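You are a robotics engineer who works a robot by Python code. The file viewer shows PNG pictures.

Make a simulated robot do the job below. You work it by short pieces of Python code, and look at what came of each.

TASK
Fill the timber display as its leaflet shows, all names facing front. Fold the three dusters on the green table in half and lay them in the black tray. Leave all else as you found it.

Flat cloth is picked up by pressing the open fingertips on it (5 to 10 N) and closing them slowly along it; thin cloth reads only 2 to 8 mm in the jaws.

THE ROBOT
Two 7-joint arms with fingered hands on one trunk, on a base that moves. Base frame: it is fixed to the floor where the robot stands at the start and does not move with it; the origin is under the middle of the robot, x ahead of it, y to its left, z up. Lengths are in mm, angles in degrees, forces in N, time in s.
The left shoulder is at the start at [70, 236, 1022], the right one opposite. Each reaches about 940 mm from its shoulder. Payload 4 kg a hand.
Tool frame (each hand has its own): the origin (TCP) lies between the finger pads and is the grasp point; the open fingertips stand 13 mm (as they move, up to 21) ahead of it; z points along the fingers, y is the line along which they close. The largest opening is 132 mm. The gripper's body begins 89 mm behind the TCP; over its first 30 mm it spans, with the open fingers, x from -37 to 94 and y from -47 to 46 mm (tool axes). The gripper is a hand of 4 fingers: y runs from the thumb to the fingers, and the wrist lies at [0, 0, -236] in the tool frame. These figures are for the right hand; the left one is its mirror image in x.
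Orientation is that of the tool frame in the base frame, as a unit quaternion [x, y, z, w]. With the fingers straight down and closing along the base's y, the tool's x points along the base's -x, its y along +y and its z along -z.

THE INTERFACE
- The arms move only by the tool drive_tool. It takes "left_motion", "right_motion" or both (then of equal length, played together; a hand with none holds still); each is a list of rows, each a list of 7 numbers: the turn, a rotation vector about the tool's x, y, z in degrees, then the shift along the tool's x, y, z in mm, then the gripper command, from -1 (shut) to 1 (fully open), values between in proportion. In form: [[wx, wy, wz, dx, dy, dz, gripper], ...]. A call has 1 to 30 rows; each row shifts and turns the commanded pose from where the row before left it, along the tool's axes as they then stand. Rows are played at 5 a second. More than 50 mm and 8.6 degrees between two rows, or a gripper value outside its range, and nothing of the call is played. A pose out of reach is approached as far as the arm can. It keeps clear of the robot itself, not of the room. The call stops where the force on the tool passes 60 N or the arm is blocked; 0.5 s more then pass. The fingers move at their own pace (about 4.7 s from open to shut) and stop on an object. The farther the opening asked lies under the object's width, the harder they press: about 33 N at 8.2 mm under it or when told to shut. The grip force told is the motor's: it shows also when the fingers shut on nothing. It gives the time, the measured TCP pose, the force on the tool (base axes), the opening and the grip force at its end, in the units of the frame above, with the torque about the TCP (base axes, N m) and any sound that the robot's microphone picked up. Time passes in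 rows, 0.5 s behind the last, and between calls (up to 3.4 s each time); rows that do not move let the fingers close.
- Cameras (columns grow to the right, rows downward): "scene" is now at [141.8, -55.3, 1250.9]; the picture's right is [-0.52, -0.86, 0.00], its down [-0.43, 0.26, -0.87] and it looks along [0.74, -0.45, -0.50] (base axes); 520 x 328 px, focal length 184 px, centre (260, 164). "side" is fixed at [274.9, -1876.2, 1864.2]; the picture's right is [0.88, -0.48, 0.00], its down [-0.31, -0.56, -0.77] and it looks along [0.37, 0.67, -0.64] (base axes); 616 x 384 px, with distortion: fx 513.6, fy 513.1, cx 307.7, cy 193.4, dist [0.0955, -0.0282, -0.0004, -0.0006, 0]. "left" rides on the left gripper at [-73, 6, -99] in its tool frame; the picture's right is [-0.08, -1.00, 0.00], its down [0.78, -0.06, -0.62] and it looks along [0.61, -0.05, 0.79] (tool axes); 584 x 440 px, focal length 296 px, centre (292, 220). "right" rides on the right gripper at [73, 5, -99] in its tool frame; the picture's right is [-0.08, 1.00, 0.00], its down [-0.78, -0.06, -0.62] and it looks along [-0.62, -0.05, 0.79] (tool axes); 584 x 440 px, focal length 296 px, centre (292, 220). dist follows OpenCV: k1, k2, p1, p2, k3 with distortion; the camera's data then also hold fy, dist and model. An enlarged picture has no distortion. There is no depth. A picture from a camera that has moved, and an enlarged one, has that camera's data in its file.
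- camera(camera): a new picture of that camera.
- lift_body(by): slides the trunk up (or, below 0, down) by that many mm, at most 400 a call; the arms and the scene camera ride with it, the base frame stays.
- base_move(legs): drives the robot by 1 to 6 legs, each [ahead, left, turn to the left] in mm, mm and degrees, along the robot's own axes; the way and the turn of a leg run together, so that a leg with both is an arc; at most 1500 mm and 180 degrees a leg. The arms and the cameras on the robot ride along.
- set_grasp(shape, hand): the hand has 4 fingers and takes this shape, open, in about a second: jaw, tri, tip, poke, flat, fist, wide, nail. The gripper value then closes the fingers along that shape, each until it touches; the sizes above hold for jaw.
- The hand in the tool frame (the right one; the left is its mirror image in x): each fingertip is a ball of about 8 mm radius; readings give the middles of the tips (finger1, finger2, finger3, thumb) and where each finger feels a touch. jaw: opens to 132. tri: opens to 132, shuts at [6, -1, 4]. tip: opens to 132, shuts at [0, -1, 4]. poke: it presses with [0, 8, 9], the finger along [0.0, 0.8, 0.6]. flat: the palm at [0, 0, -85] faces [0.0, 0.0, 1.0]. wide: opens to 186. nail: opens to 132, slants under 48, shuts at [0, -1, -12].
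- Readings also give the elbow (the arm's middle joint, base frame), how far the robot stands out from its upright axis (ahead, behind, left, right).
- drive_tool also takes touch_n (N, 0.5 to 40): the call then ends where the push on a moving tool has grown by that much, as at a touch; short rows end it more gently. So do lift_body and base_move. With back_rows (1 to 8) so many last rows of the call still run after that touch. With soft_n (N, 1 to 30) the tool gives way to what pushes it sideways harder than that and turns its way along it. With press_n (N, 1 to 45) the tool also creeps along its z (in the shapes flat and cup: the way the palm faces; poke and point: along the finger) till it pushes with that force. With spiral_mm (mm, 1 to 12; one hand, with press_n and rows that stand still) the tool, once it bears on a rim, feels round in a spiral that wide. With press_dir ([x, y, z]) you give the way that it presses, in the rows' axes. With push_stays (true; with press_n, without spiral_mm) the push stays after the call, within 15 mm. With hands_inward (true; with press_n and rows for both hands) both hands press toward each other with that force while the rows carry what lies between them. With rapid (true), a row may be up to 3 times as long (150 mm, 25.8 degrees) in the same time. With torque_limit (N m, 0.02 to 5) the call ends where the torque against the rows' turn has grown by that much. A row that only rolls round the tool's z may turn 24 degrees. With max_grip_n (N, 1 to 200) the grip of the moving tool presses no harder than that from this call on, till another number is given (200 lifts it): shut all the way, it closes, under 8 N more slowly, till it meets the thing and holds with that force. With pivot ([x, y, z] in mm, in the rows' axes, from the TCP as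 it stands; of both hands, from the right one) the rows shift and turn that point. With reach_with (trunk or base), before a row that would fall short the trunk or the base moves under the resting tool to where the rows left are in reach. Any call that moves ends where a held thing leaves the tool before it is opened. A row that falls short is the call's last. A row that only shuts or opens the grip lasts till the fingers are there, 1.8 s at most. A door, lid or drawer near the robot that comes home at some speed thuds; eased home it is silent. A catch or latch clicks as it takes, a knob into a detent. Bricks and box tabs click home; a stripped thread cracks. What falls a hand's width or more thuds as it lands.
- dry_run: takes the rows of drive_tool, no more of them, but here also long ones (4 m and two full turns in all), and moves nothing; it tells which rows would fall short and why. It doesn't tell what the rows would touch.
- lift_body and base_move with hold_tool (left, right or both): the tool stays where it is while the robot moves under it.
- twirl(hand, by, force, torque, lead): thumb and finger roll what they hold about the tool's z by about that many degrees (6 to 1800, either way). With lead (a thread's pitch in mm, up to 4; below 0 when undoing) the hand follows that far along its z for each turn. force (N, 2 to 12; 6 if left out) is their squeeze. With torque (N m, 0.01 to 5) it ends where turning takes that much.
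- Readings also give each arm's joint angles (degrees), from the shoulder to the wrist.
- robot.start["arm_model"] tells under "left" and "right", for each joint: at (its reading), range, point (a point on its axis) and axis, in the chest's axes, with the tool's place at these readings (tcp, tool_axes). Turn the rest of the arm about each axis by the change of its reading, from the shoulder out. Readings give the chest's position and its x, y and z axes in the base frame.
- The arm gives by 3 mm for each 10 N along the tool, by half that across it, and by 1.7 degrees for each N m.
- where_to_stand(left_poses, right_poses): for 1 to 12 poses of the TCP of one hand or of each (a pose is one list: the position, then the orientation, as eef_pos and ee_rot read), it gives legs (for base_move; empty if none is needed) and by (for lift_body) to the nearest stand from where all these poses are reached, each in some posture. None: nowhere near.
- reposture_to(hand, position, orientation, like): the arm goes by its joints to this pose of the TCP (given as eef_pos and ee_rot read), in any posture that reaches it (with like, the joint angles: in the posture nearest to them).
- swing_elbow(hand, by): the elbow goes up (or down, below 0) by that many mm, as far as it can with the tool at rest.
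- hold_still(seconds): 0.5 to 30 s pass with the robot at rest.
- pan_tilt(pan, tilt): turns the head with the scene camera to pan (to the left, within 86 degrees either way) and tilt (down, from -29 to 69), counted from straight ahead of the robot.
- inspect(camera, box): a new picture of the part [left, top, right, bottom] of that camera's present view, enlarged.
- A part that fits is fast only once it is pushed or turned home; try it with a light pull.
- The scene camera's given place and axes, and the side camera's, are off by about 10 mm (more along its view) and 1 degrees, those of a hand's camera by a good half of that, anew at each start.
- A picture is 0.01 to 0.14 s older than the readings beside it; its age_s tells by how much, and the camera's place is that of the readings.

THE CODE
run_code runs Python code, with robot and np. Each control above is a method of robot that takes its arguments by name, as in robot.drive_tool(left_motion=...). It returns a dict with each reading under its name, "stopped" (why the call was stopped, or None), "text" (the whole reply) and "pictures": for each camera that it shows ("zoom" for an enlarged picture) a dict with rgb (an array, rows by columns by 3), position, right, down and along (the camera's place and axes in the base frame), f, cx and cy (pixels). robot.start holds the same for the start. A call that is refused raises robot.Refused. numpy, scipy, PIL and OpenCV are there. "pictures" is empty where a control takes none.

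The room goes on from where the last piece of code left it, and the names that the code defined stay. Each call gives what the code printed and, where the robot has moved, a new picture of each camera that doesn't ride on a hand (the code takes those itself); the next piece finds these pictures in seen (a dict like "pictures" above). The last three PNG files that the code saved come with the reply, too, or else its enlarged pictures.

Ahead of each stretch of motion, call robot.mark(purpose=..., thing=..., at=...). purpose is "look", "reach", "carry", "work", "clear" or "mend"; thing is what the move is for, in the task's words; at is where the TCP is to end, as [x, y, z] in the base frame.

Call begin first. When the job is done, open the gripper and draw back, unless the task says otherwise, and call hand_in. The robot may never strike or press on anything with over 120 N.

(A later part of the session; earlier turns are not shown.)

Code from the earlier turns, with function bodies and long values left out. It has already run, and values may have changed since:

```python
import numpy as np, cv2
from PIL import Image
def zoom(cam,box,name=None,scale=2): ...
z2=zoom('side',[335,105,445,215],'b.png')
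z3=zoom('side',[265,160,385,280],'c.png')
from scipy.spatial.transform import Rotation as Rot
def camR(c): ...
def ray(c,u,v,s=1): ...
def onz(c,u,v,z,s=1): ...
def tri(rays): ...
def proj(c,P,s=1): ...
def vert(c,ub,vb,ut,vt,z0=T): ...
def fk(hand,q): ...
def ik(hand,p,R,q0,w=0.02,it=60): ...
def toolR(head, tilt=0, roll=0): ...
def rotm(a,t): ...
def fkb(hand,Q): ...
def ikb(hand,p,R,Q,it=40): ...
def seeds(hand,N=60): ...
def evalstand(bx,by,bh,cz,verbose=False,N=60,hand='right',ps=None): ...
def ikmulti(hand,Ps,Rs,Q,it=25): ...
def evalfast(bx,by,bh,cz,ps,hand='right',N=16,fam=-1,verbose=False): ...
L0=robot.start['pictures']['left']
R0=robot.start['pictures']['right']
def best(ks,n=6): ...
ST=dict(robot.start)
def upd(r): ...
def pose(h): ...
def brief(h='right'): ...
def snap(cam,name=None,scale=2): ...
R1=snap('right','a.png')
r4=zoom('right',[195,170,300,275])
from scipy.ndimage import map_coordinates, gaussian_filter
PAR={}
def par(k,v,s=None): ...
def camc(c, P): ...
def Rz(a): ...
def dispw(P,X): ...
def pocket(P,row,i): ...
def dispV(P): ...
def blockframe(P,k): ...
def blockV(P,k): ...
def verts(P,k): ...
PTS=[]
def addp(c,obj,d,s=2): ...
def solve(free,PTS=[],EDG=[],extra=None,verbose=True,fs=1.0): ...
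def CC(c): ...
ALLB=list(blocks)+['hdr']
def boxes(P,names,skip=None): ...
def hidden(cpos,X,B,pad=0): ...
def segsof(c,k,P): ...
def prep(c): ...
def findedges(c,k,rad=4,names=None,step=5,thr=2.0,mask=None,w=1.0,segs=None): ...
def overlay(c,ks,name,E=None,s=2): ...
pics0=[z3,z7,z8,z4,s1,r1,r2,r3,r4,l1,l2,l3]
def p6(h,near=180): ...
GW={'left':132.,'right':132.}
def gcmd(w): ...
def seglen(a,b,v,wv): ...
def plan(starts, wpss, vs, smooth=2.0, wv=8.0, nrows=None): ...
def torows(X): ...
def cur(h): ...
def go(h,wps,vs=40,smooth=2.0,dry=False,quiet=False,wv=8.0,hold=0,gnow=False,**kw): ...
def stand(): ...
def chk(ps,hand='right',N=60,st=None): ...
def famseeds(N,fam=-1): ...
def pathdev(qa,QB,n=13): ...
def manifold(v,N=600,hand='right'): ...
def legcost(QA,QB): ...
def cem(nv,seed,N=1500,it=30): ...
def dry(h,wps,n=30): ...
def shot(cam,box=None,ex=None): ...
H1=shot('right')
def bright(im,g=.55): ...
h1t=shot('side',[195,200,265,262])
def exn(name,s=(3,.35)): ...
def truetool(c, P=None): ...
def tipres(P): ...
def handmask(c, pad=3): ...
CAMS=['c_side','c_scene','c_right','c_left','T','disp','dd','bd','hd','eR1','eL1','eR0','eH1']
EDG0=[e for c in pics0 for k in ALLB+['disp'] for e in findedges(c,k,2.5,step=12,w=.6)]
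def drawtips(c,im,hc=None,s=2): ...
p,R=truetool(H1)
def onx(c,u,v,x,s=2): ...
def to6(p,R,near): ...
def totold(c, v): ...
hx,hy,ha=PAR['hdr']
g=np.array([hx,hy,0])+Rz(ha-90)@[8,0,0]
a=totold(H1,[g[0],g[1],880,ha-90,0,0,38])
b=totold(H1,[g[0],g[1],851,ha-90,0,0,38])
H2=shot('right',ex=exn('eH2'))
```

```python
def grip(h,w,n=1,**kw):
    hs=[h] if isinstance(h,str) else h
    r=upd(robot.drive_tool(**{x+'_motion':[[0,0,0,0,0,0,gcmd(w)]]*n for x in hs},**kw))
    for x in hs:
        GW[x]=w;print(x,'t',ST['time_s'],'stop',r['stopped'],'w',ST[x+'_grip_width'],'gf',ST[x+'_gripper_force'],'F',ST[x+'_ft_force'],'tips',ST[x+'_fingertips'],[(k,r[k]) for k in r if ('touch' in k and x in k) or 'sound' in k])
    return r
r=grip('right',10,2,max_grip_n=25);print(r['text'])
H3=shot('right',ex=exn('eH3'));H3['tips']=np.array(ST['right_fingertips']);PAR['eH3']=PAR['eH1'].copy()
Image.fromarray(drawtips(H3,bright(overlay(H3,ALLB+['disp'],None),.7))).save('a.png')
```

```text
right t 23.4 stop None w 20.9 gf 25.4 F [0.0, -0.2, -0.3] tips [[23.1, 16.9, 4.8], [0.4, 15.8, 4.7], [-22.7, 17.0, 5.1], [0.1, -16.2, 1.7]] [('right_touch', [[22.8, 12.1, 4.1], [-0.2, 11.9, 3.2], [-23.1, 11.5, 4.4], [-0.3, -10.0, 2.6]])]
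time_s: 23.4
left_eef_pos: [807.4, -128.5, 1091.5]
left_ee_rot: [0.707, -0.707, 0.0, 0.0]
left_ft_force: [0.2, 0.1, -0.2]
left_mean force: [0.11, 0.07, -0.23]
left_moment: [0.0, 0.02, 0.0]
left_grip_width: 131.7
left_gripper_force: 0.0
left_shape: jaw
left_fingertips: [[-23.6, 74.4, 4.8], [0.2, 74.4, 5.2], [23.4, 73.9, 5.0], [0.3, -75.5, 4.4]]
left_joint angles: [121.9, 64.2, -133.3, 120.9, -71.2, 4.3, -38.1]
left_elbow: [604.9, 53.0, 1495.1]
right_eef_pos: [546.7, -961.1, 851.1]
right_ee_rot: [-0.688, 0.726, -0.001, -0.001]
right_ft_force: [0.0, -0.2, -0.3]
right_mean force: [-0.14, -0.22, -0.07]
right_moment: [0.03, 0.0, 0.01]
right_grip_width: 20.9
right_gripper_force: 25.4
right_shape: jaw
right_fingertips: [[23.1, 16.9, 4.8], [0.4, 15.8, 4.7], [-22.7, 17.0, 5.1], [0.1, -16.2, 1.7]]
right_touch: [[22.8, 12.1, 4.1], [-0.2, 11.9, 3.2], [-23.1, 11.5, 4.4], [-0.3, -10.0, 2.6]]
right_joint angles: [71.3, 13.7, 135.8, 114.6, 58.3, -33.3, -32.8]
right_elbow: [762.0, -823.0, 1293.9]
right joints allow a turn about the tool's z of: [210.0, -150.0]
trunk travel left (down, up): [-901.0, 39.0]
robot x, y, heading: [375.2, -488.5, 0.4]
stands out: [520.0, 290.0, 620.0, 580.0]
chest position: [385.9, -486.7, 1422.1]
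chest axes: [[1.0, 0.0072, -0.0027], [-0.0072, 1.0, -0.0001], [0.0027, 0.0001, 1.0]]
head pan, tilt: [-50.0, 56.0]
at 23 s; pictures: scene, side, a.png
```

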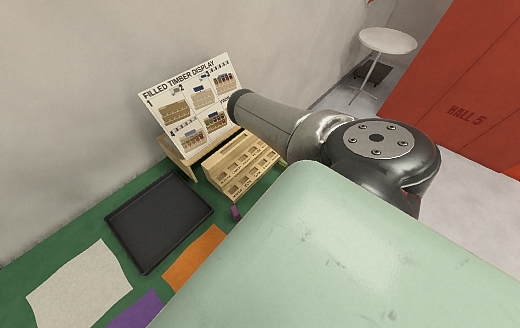

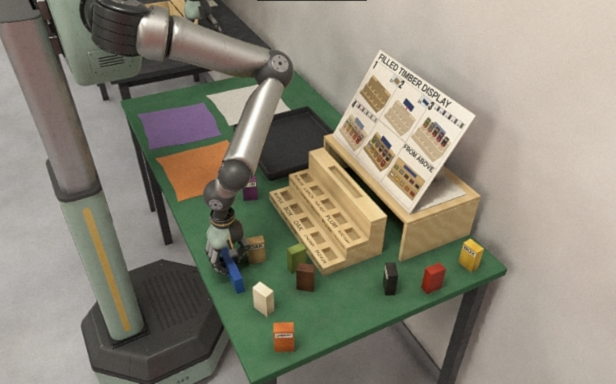

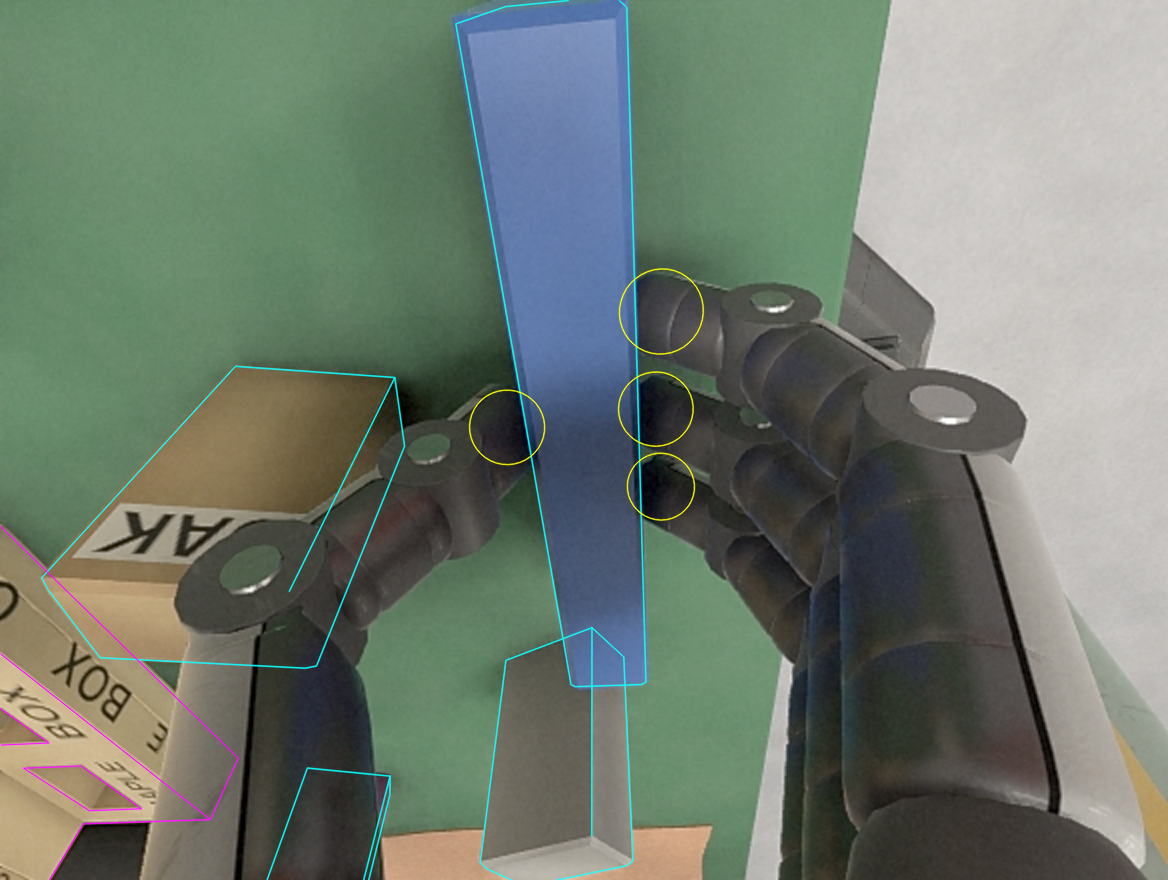

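```python
def pocketw(row,i):return dispw(PAR,pocket(PAR,row,i)[0])[0]
def inhand(c,k):
    p,R=truetool(c);o_,Rk=blockframe(PAR,k);return R.T@(o_-p),R.T@Rk
def toolfor(ih,pos,yaw,near):
    R=Rz(yaw)@ih[1].T;return to6(np.array(pos)-R@ih[0],R,near)
ih=inhand(H3,'hdr');print(ih[0],pocketw(2,0))
yawF=180+PAR['disp'][2]
tg=toolfor(ih,pocketw(2,0)+[0,0,14],yawF,448);print(tg)
c=cur('right')
wps=[[c[0],c[1],925,c[3],0,0,10],[650,-945,990,330,0,0,10],[850,-915,1035,435,0,0,10],[tg[0]-3,tg[1],1035,tg[3],0,0,10],[tg[0]-3,tg[1],tg[2],tg[3],0,0,10]]
dry('right',wps);dry('right',wps+[[tg[0],tg[1],tg[2]-32,tg[3]+3,0,0,10]]);
```

```text
[-8.7  0.9 47.9] [ 939.1 -910.1  945.8]
[ 938.8 -901.5 1007.8  448.2   -0.2    0.4]
every row is in reach
every row is in reach
at 23 s; pictures: scene, side
```

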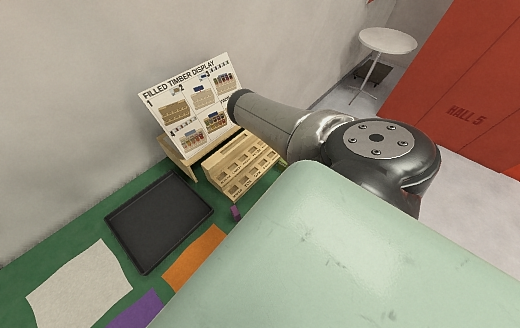

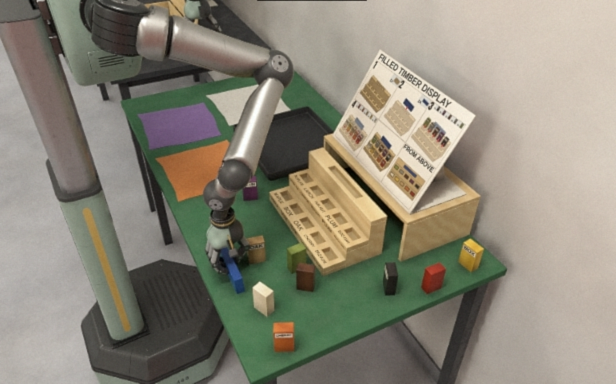

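```python
lb=tri([ray(CC(z2),760,762,2),ray(CC(R1),526,490,2)]);lt=tri([ray(CC(z2),1208,78,2),ray(CC(R1),522,745,2)]);print(lb,lt)
print('riser',tri([ray(CC(z3),1143,393,2),ray(CC(r4),635,578,2)]))
assert lb[0][0]>995
robot.mark(purpose='carry',thing='blue header into the top slot of the timber display',at=[939,-902,978])
wps[0][2]=945
go('right',wps,[25,40,40,30,14],wv=8.4)
A1=shot('right',ex=exn('eA1'));A1['tips']=np.array(ST['right_fingertips'])
a1=shot('side',[300,130,385,215])
def held(k,c,ih):
    p,R=truetool(c);o_=p+R@ih[0];Rk=R@ih[1];yaw=np.degrees(np.arctan2(Rk[1,0],Rk[0,0]));rv=np.degrees(Rot.from_matrix(Rk@Rz(yaw).T).as_rotvec())
    PAR[k]=np.r_[o_,yaw%360,rv[:2]]
held('hdr',A1,ih)
overlay(A1,ALLB+['disp'],'a.png');overlay(a1,ALLB+['disp'],'b.png');
```

```text
(array([ 1013. , -1119.8,   951.2]), [2.0, 2.0]) (array([ 1161.1, -1124.9,  1215.7]), [0.4, 0.4])
riser (array([  987.1, -1140.7,   953.9]), [1.2, 1.2])
right t 30.7 rows 31 stop: None | at [ 936.3 -899.8 1008.   448.4    0.1    0.1] err [0.5 1.7 0.2 0.2 0.1 0.1] F [-0.1, -0.4, -1.0] w 20.6 gf 25.2 q [  94.  -12.  115.   83.   66.    6. -160.]
   right_touch [[23.2, 10.9, 4.0], [-0.2, 11.3, 4.3], [-23.3, 12.3, 4.3], [0.0, -9.7, 2.3]]
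at 31 s; pictures: scene, side, a.png, b.png
```

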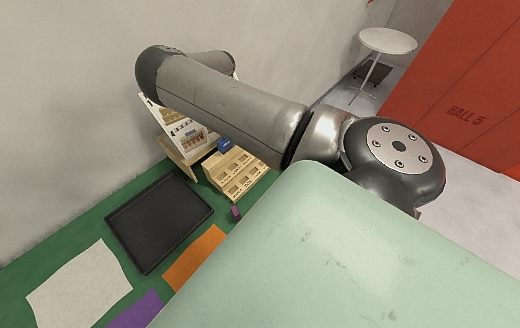

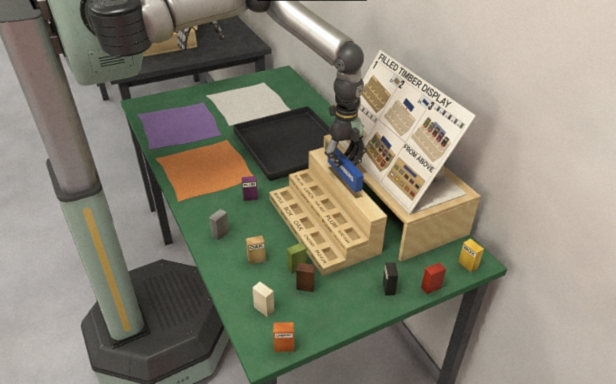

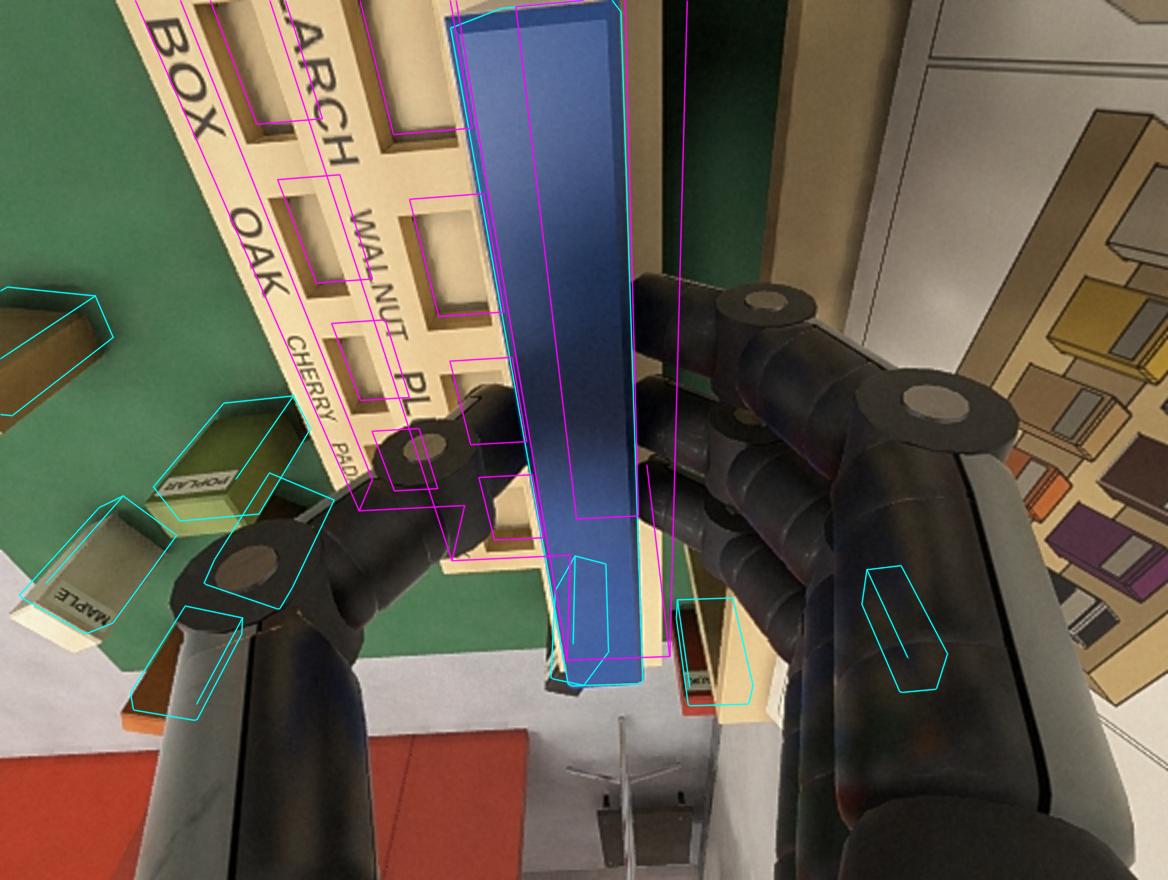

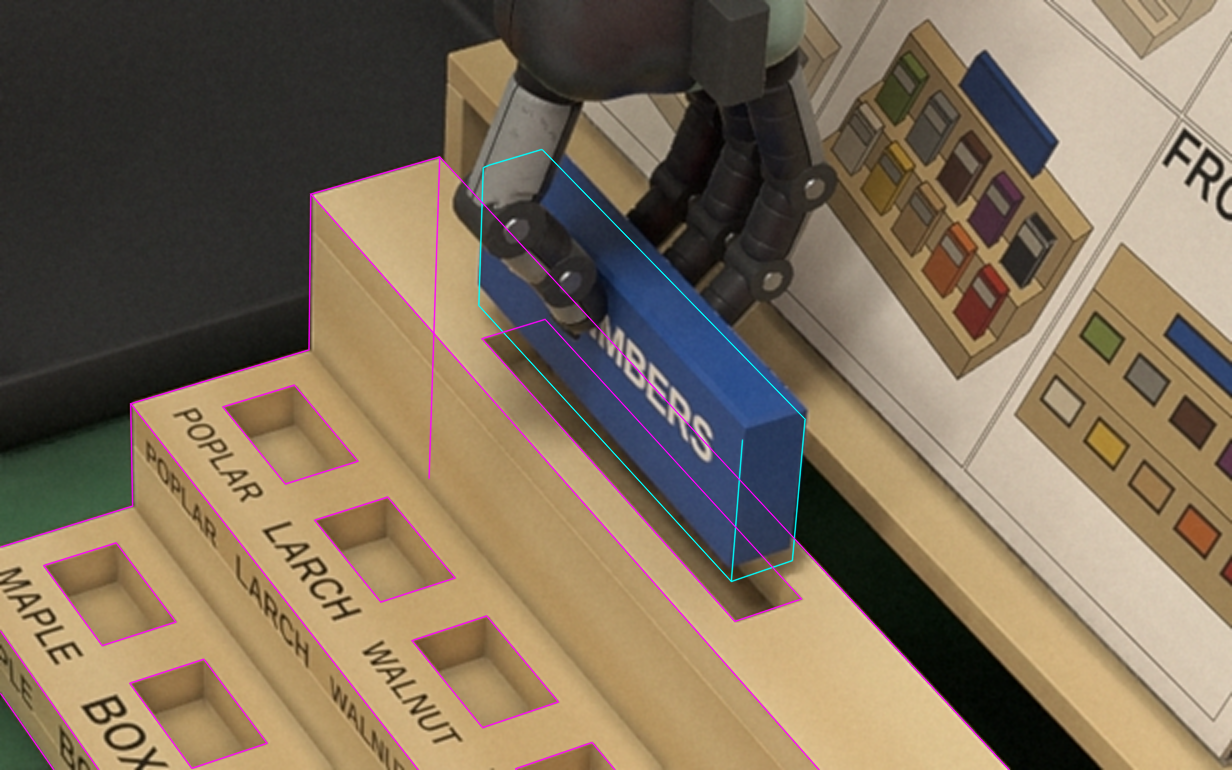

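```python
JT={'f':[],'t':[]}
for c,fd,fp,td,tp in ((H3,(771,301),(943,404),(429,448),(251,569)),(H2,(824,301),(998,411),(377,451),(206,585)),(H1,(861,300),(1032,417),(346,456),(176,597)),(R1,(1024,300),(1091,429),(192,465),(170,598))):
    JT['f'].append([c['tips'][0][1],*onx(c,*fd,31.5)[1:],*onx(c,*fp,32.3)[1:]]);JT['t'].append([-c['tips'][3][1],*onx(c,*td,10.3)[1:],*onx(c,*tp,10.9)[1:]])
JT={k:np.array(v) for k,v in JT.items()};print(JT)
def handcaps(tips):
    caps=[]
    for i,t in enumerate(tips):
        J=JT['t' if i==3 else 'f'];sg=-1 if i==3 else 1;y=abs(t[1])
        v=[np.interp(y,J[:,0],J[:,j]) for j in range(1,5)];D=np.array([t[0],v[0],v[1]]);Pp=np.array([t[0],v[2],v[3]]);B=np.array([t[0],sg*26,-92.])
        if y>80: D=t+(B-t)*.22;Pp=t+(B-t)*.54
        caps+=[(t,D,8.5),(D,Pp,10.5),(Pp,B,12)]
    return caps
def mkmask(hc,pad=2.5,body=True):
    p,R=truetool(hc);caps=handcaps(hc['tips'])
    def m(cp,X,uv):
        C=caps+([(np.array([0,0,-125.]),np.array([0,0,-300.]),52),(np.array([75,5,-105.]),np.array([40,5,-125.]),22),(np.array([-45,0,-110.]),np.array([-45,0,-135.]),18)] if cp['cam']!='right' else [])
        o_=R.T@(cp['position']-p);Y=(X-p)@R;d=Y-o_;L=np.linalg.norm(d,axis=1);d/=L[:,None];h=np.zeros(len(X),bool)
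        for a,b,r_ in C:
            S=a+np.linspace(0,1,int(np.linalg.norm(b-a)/5)+2)[:,None]*(b-a)-o_;t=np.clip(d@S.T,0,L[:,None]+12)
            dist=np.linalg.norm(t[...,None]*d[:,None]-S[None],axis=2).min(1);h|=dist<r_+pad
        return h
    return m
def samples(c,ks,names,mask):
    cp=CC(c);Xs=[];Ds=[]
    for k in ks:
        V,S=segsof(c,k,PAR);B=boxes(PAR,names,k)
        for a,b in S:
            l=np.linalg.norm(V[b]-V[a])
            if l<8:continue
            X=V[a]+np.linspace(.1,.9,int(min(20,l/5))+2)[:,None]*(V[b]-V[a]);ok=((X-cp['position'])@cp['along']>20)
            X=X[ok]
            if not len(X):continue
            uv=proj(cp,X);Hh,Ww=c['rgb'].shape[:2]
            ok=~hidden(cp['position'],X,B,2 if k=='x' else 0)&(uv[:,0]>5)&(uv[:,0]<Ww-5)&(uv[:,1]>5)&(uv[:,1]<Hh-5)
            if mask:ok&=~mask(cp,X,uv)
            Xs.append(X[ok]);Ds.append(np.tile((V[b]-V[a])/l,(ok.sum(),1)))
    return np.vstack(Xs),np.vstack(Ds)
def coarse(c,ks,names,mask,rng_=(10,10,6),st=1.0):
    # shift of these things in the map that best matches the picture's edges
    X,D=samples(c,ks,names,mask);cp=CC(c);g=prep(c);gx=[np.gradient(gaussian_filter(a,.8),axis=1) for a in g];gy=[np.gradient(gaussian_filter(a,.8),axis=0) for a in g]
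    d=proj(cp,X+D)-proj(cp,X);d/=np.linalg.norm(d,axis=1,keepdims=True);n=np.c_[-d[:,1],d[:,0]]
    G=np.stack(np.meshgrid(*[np.arange(-r_,r_+.01,s_) for r_,s_ in zip(rng_,(st,st,2*st))],indexing='ij'),-1).reshape(-1,3)
    uv=proj(cp,(X[None]+G[:,None]).reshape(-1,3));Hh,Ww=g[0].shape;u=np.clip(uv[:,0].round().astype(int),0,Ww-1).reshape(len(G),-1);v=np.clip(uv[:,1].round().astype(int),0,Hh-1).reshape(len(G),-1)
    sc=np.sqrt(sum((a[v,u]*n[:,0]+b[v,u]*n[:,1])**2 for a,b in zip(gx,gy)));sc=np.minimum(sc,8).mean(1)
    return G[sc.argmax()],sc.max(),np.median(sc)
def locate(c,ks,names=None,extra_pics=[],verbose=True,rng_=(10,10,6)):
    # pose of the hand camera from still things
    names=names or ALLB;m=mkmask(c);sh,a,b=coarse(c,ks,names,m,rng_);PAR[c['ex']][:3]-=camR(c)@sh
    for rad in(4,2.5):
        m=mkmask(c);E=[e for cc in [c]+extra_pics for k in ks for e in findedges(cc,k,rad,names,mask=m,w=1.5,step=8)]
        solve([c['ex']],[],E,verbose=verbose and rad<3,fs=.7)
    if verbose:print('coarse',sh,round(a,1),round(b,1),'ex',np.round(PAR[c['ex']],2).tolist(),'tool off',truetool(c)[0]-c['tcp'][0])
    return E
still=[k for k in ALLB if k!='hdr']+['disp']
EA=locate(A1,still)
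held('hdr',A1,ih)
a1b=shot('scene',[195,115,265,175])
for rad in (5,3,2):
    m=mkmask(A1);E=[e for cc in (A1,a1) for e in findedges(cc,'hdr',rad,mask=m,w=1.5,step=8)]
    solve(['hdr'],[],E,fs=.7)
print(PAR['hdr'],pocketw(2,0),yawF)
overlay(A1,ALLB+['disp'],'a.png',E+EA);overlay(a1,ALLB+['disp'],'b.png',E);overlay(a1b,ALLB+['disp'],'c.png',E);
```

```text
{'f': array([[ 16.9,  33.1, -11. ,  45.3, -42.6],
       [ 26.9,  41.1, -12.3,  50.5, -44.6],
       [ 34.3,  46.8, -12.4,  53.7, -45.7],
       [ 74.1,  70.2, -16.4,  59. , -48.6]]), 't': array([[ 16.2, -26.7, -17.1, -47.2, -44. ],
       [ 29.5, -36.4, -17.1, -52.8, -46.5],
       [ 35.2, -41.9, -17.9, -56.2, -48.4],
       [ 74.5, -70.1, -18.2, -56.4, -48.7]])}
n 219 rms 0.74 med 0.21
coarse [-5. -5.  2.] 6.7 4.0 ex [2.38, 0.5, -2.24, -1.18, -0.52, -0.74] tool off [3.9 2.7 0.5]
n 98 rms 1.78 med 0.22
n 93 rms 0.61 med 0.19
n 97 rms 0.38 med 0.19
[ 939.6 -903.4  961.7  178.4    1.     0.7] [ 939.1 -910.1  945.8] 178.32584939014967
at 31 s; pictures: a.png, b.png, c.png
```

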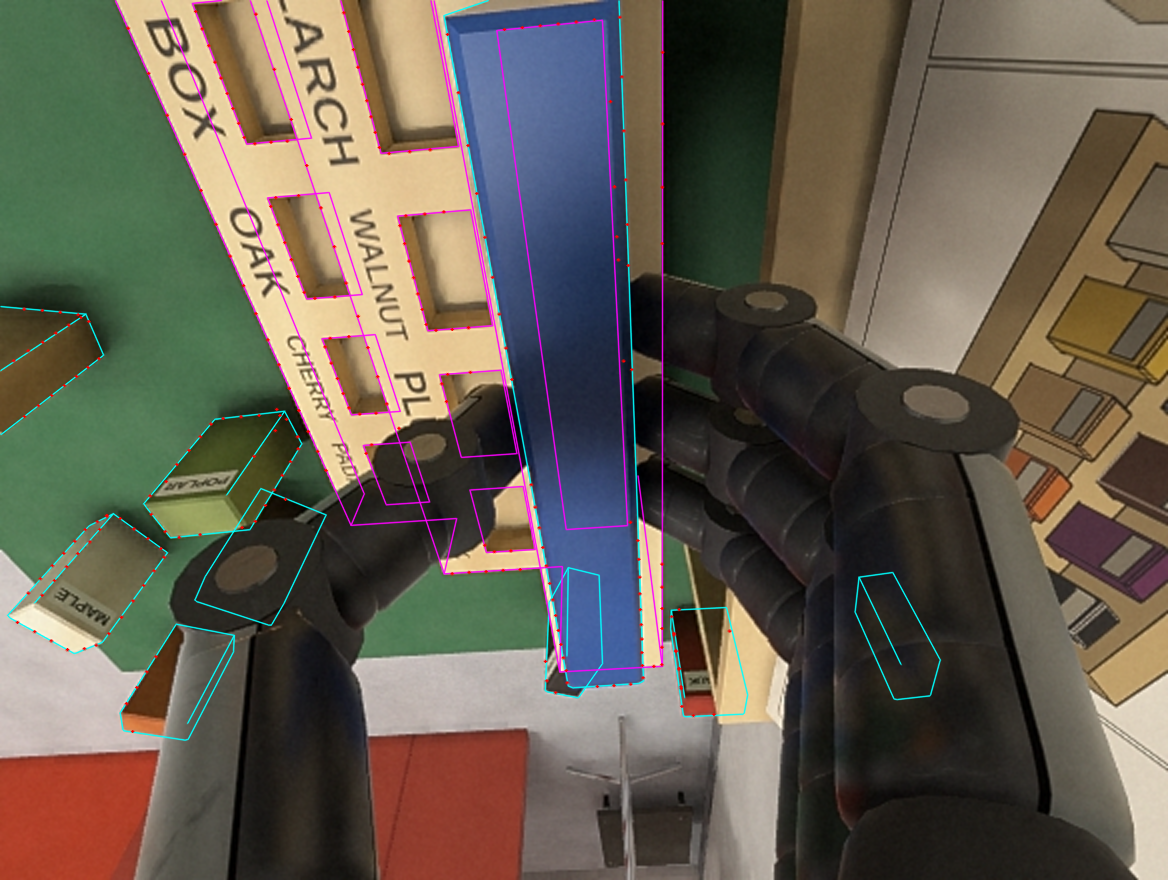

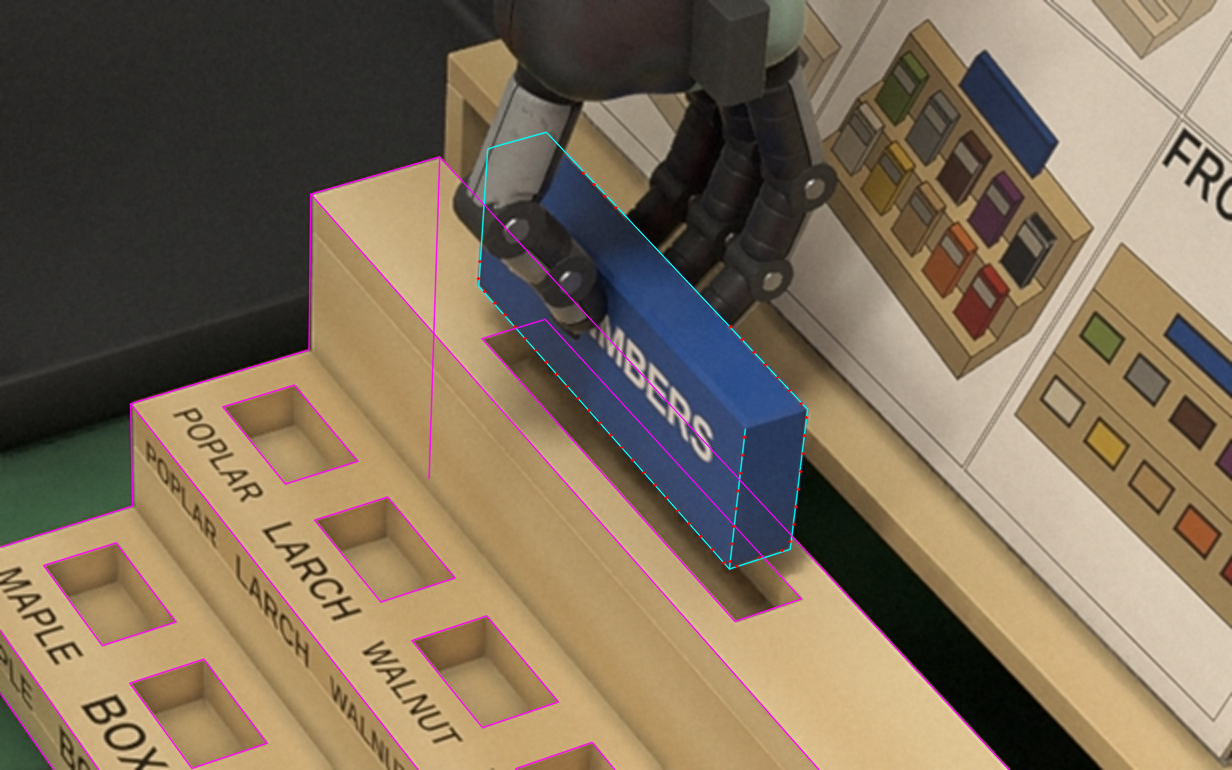

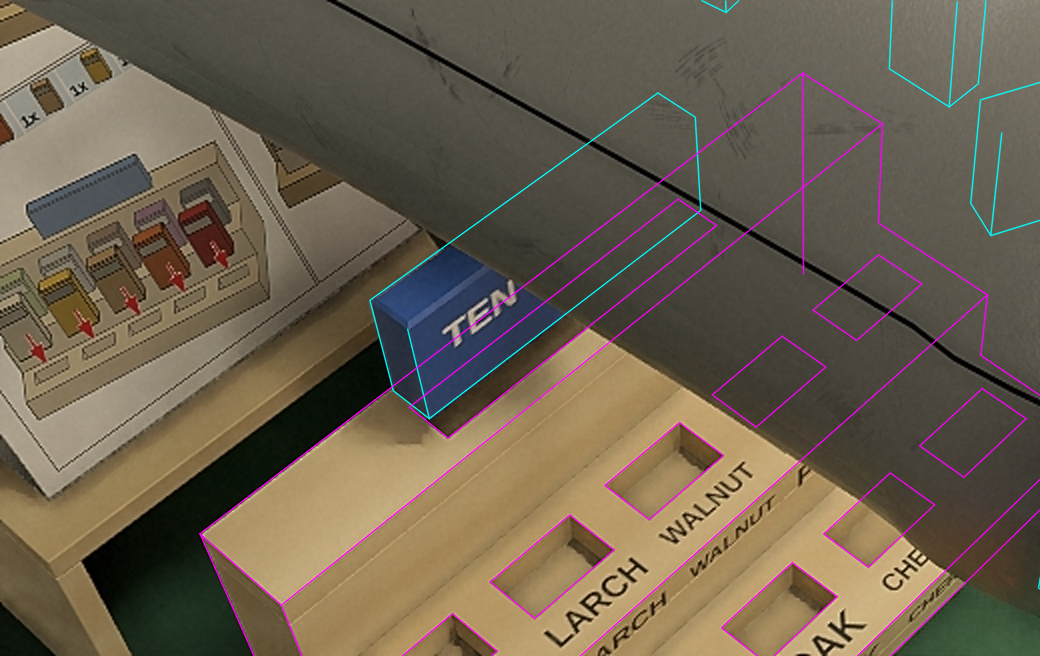

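```python
for c in (R1,H1,H2,H3,A1):
    p,R=c['tcp'];print(np.round(R.T@(c['position']-p),2).tolist(),np.round(np.degrees(Rot.from_matrix(camR(c)@R).as_rotvec()),2).tolist())
r=robot.camera(camera='right');print(r.keys());print(r['text'])
```

```text
[73.17, 5.79, -99.0] [28.87, 31.33, -90.59]
[73.09, 5.11, -98.87] [28.81, 31.25, -90.54]
[72.95, 5.0, -98.89] [28.87, 31.19, -90.62]
[72.86, 5.1, -98.89] [28.82, 31.2, -90.6]
[73.56, 5.78, -98.91] [29.01, 31.28, -90.53]
dict_keys(['stopped', 'text', 'taken', 'pictures'])
taken
at 31 s; pictures: none, as the robot has not moved
```

```python
CT={}
p0,R0_=np.array(robot.start['right_eef_pos']),Rot.from_quat(robot.start['right_ee_rot']).as_matrix()
L_=[(R0,(p0,R0_))]+[(c,c['tcp']) for c in (H1,H2,H3)]
CT['right']=(np.mean([R.T@(c['position']-p) for c,(p,R) in L_],0),Rot.from_matrix([camR(c)@R for c,(p,R) in L_]).mean().as_matrix())
pl,Rl=np.array(robot.start['left_eef_pos']),Rot.from_quat(robot.start['left_ee_rot']).as_matrix()
CT['left']=(Rl.T@(L0['position']-pl),Rot.from_matrix(camR(L0)@Rl).as_matrix())
def tcpof(c,h='right'):
    R=Rot.from_matrix(camR(c).T@CT[h][1]).as_matrix();return c['position']-R@CT[h][0],R
def pose(h):
    return tcpof(robot.camera(camera=h)['pictures'][h],h)
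NEX=[0]
def shot(cam,box=None,ex=None,init=None):
    c=snap(cam) if box is None else zoom(cam,[int(round(b)) for b in box])
    c['cam']=cam;c['ex']=ex
    if cam in('left','right'):
        c['tcp']=tcpof(c,cam);c['tips']=np.array(ST[cam+'_fingertips'])
        if ex is None:
            NEX[0]+=1;c['ex']=exn('e%d'%NEX[0],(4,.8))
            if init is not None:PAR[c['ex']]=PAR[init['ex']].copy()
    return c
A1['tcp']=tcpof(A1)
ih=inhand(A1,'hdr');print(ih[0])
tg=totold(A1,toolfor(ih,pocketw(2,0)+[0,0,3.5],yawF,448));print(cur('right'),tg)
go('right',[[*tg,10]],5)
def refit(k,ks,prev,ih,sides,rads=(3,2),pics=True,rng_=(3,3,2)):
    c=shot('right',init=prev);held(k,c,ih);E0=locate(c,ks,rng_=rng_);held(k,c,ih);ss=[shot(*s_) for s_ in sides]
    for rad in rads:
        m=mkmask(c);E=[e for cc in [c]+ss for e in findedges(cc,k,rad,mask=m,w=1.5,step=8)]
        solve([k],[],E,fs=.7,verbose=rad==rads[-1])
    if pics:
        overlay(c,ks+[k],'a.png',E+E0)
        if ss:overlay(ss[0],['disp',k],'b.png',E)
    return c
A2=refit('hdr',still,A1,ih,[('side',[300,130,385,215])])
print(PAR['hdr'],'off',PAR['hdr'][:3]-pocketw(2,0),PAR['hdr'][3]-yawF)
```

```text
[-7.2 -1.8 46.9]
[ 937.  -899.6 1008.2  448.4    0.2    0.    10. ] [ 935.9 -905.5  995.7  448.3    1.2   -0.7]
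right t 32.2 rows 5 stop: None | at [ 935.9 -905.4  996.1  448.4    1.1   -0.6] err [-0.   0.1  0.4  0.1 -0.1  0.1] F [-0.5, -0.3, -1.4] w 20.6 gf 24.7 q [  92.  -12.  115.   83.   65.    5. -160.]
   right_touch [[23.5, 10.9, 4.3], [-0.7, 10.7, 4.2], [-23.1, 10.7, 3.8], [-0.1, -10.2, 3.1]]
n 246 rms 0.59 med 0.24
coarse [0. 0. 0.] 7.2 5.8 ex [2.1, 0.39, -3.05, -1.19, -0.6, -0.78] tool off [3.8 3.3 1.1]
n 100 rms 0.41 med 0.15
[ 938.7 -909.9  950.   178.5    0.1    0.3] off [-0.4  0.2  4.2] 0.1345057802577685
at 32 s; pictures: scene, side, a.png, b.png
```

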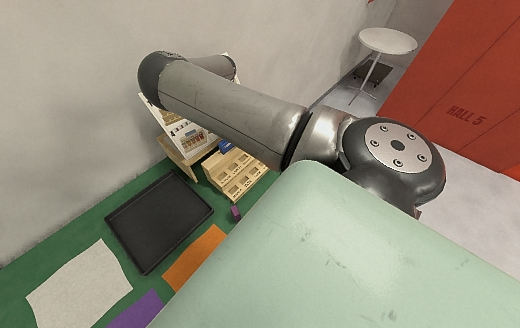

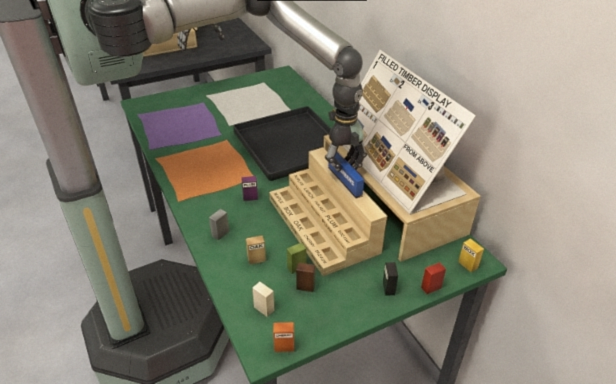

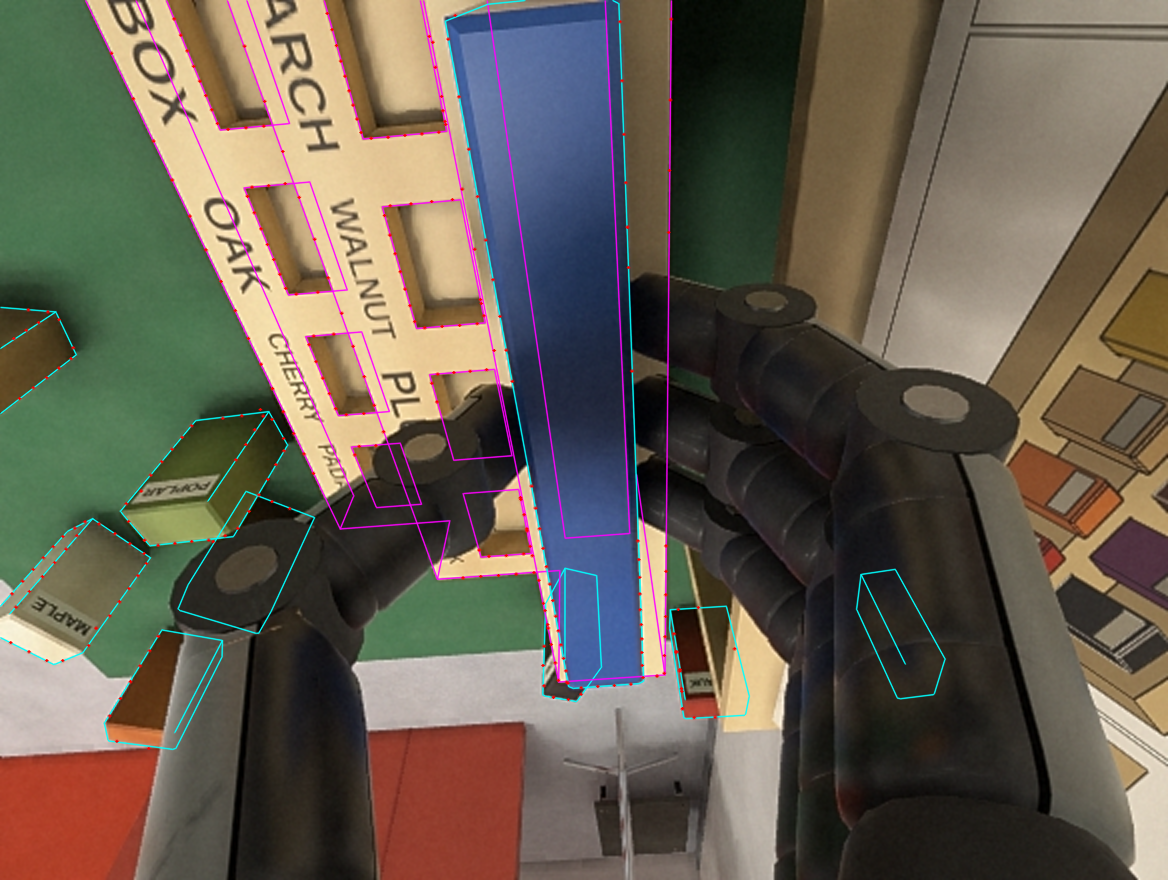

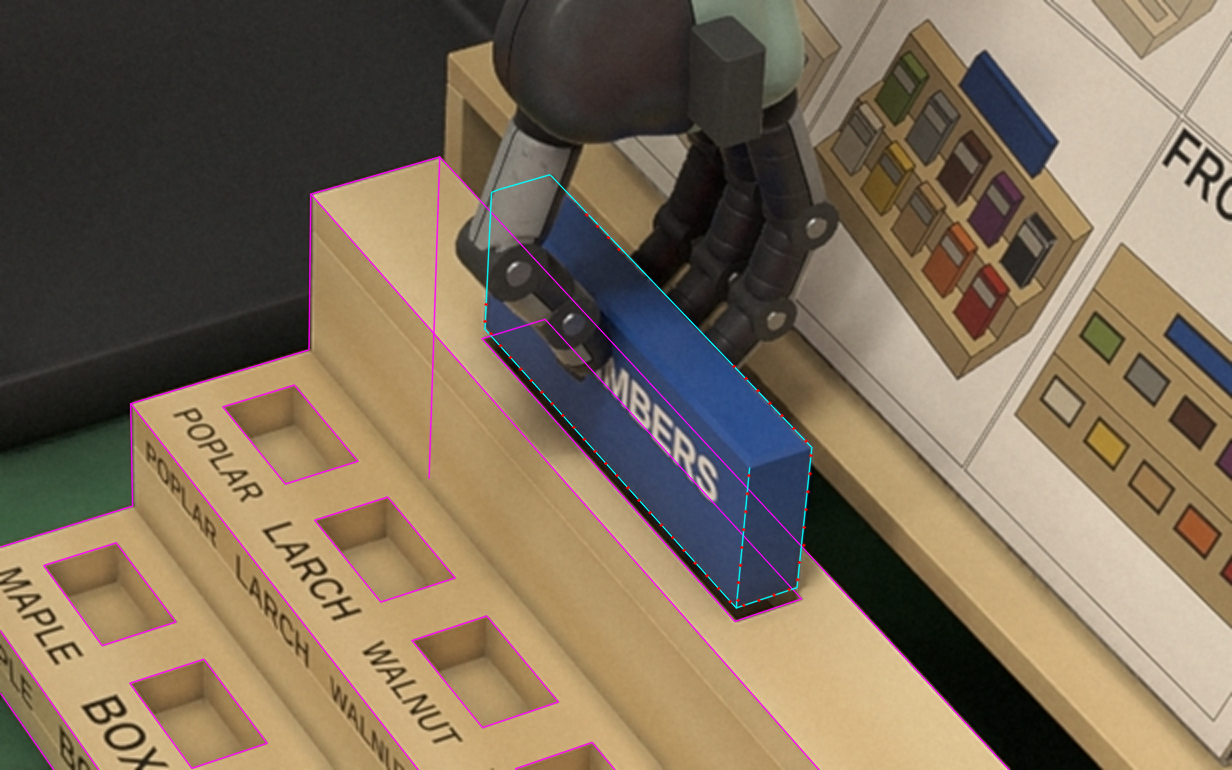

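```python
c=cur('right');z0=c[2]
go('right',[c+[.4,-.3,-3,0,0,0,0],c+[.4,-.5,-24,0,0,0,0]],[3,4],smooth=1,touch_n=3)
print('went down',z0-cur('right')[2])
ih=inhand(A2,'hdr')
A3=refit('hdr',still,A2,ih,[('side',[300,130,385,215])],pics=False)
print('off',PAR['hdr'][:3]-pocketw(2,0),PAR['hdr'][3]-yawF,PAR['hdr'][4:])
zoom('side',[300,130,385,215],'a.png');
```

```text
right t 34.2 rows 8 stop: stopped in row 8 (right hand): the force on the tool changed by as much as was asked; the commanded pose now lies on the row's line, as far along as the tool got | at [ 936.7 -905.7  979.2  448.4    1.2   -0.6] err [0.4 0.2 7.1 0.  0.  0. ] F [-0.2, 0.3, -1.2] w 19.1 gf 25.5 q [  90.  -12.  115.   81.   64.    4. -159.]
   right_touch [[23.4, 9.5, 4.1], [0.4, 10.8, 4.9], [-23.0, 10.8, 3.8], [0.0, -11.9, 2.7]]
went down 16.947714989370752
n 230 rms 0.61 med 0.19
coarse [0. 0. 0.] 7.3 5.8 ex [2.34, 0.26, -3.11, -1.22, -0.57, -0.8] tool off [4.  3.5 1. ]
n 48 rms 0.52 med 0.38
off [  2.1  -0.3 -13.6] -0.4892673299306409 [-0.6 -2.5]
at 34 s; pictures: scene, side, a.png
```

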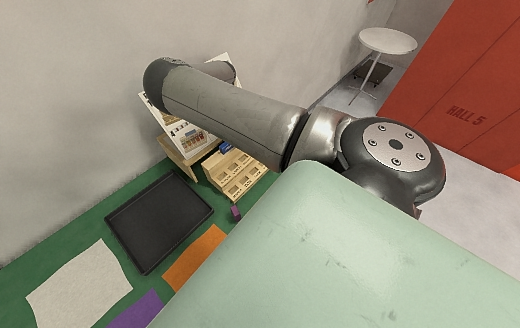

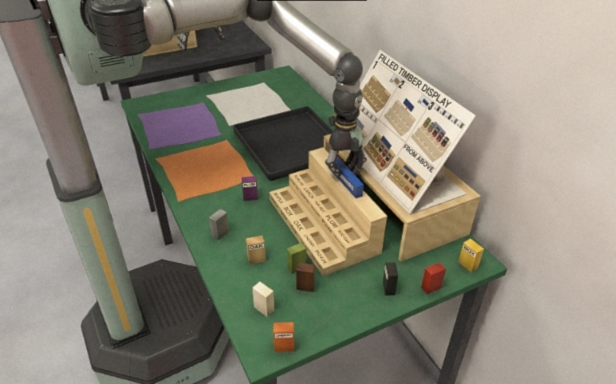

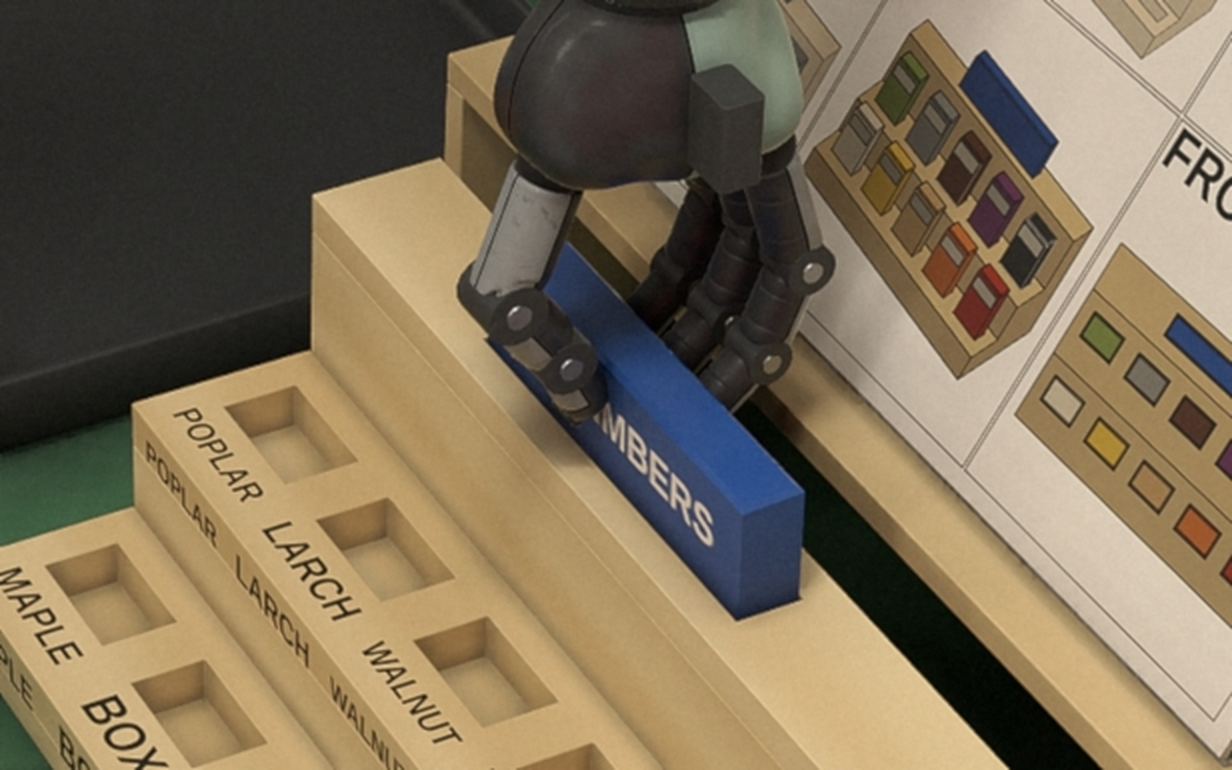

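```python
robot.mark(purpose='clear',thing='blue header',at=[925,-915,1040])
grip('right',38,2)
c=cur('right')
go('right',[c+[0,0,32,0,0,0,0],c+[-15,-10,62,0,0,0,8]],[14,25])
PAR['hdr']=np.r_[pocketw(2,0)+[0,0,-14],yawF,0,0]
a4=shot('side',[300,130,385,215]);A4=shot('right',init=A3);locate(A4,still,rng_=(3,3,2))
for rad in (4,2):
    m=mkmask(A4);E=[e for cc in (A4,a4) for e in findedges(cc,'hdr',rad,mask=m,w=1.5,step=8)];solve(['hdr'],[],E,fs=.7)
print('off',PAR['hdr'][:3]-pocketw(2,0),PAR['hdr'][3]-yawF,PAR['hdr'][4:])
overlay(A4,['disp','hdr'],'a.png',E);overlay(a4,['disp','hdr'],'b.png',E);
```

```text
right t 35.7 stop None w 38.0 gf 0.0 F [-0.2, 0.1, -0.1] tips [[23.0, 26.7, 5.5], [0.7, 25.4, 4.9], [-22.9, 26.2, 4.5], [-0.3, -28.6, 4.6]] []
right t 37.3 rows 6 stop: None | at [ 922.1 -916.3 1041.2  448.4    1.1   -0.7] err [ 0.3 -0.5 -0.2 -0.  -0.  -0.1] F [-0.3, -0.3, -0.4] w 44.1 gf 0.1 q [  96.  -13.  110.   89.   70.    5. -163.]
n 286 rms 0.47 med 0.19
coarse [1. 2. 2.] 7.4 5.9 ex [1.44, 0.19, -2.63, -1.1, -0.67, -0.77] tool off [3.3 3.1 0.7]
n 86 rms 1.50 med 0.25
n 66 rms 0.37 med 0.18
off [  0.4  -1.3 -12.3] 0.06269332773047154 [-0.   0.2]
at 37 s; pictures: scene, side, a.png, b.png
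```

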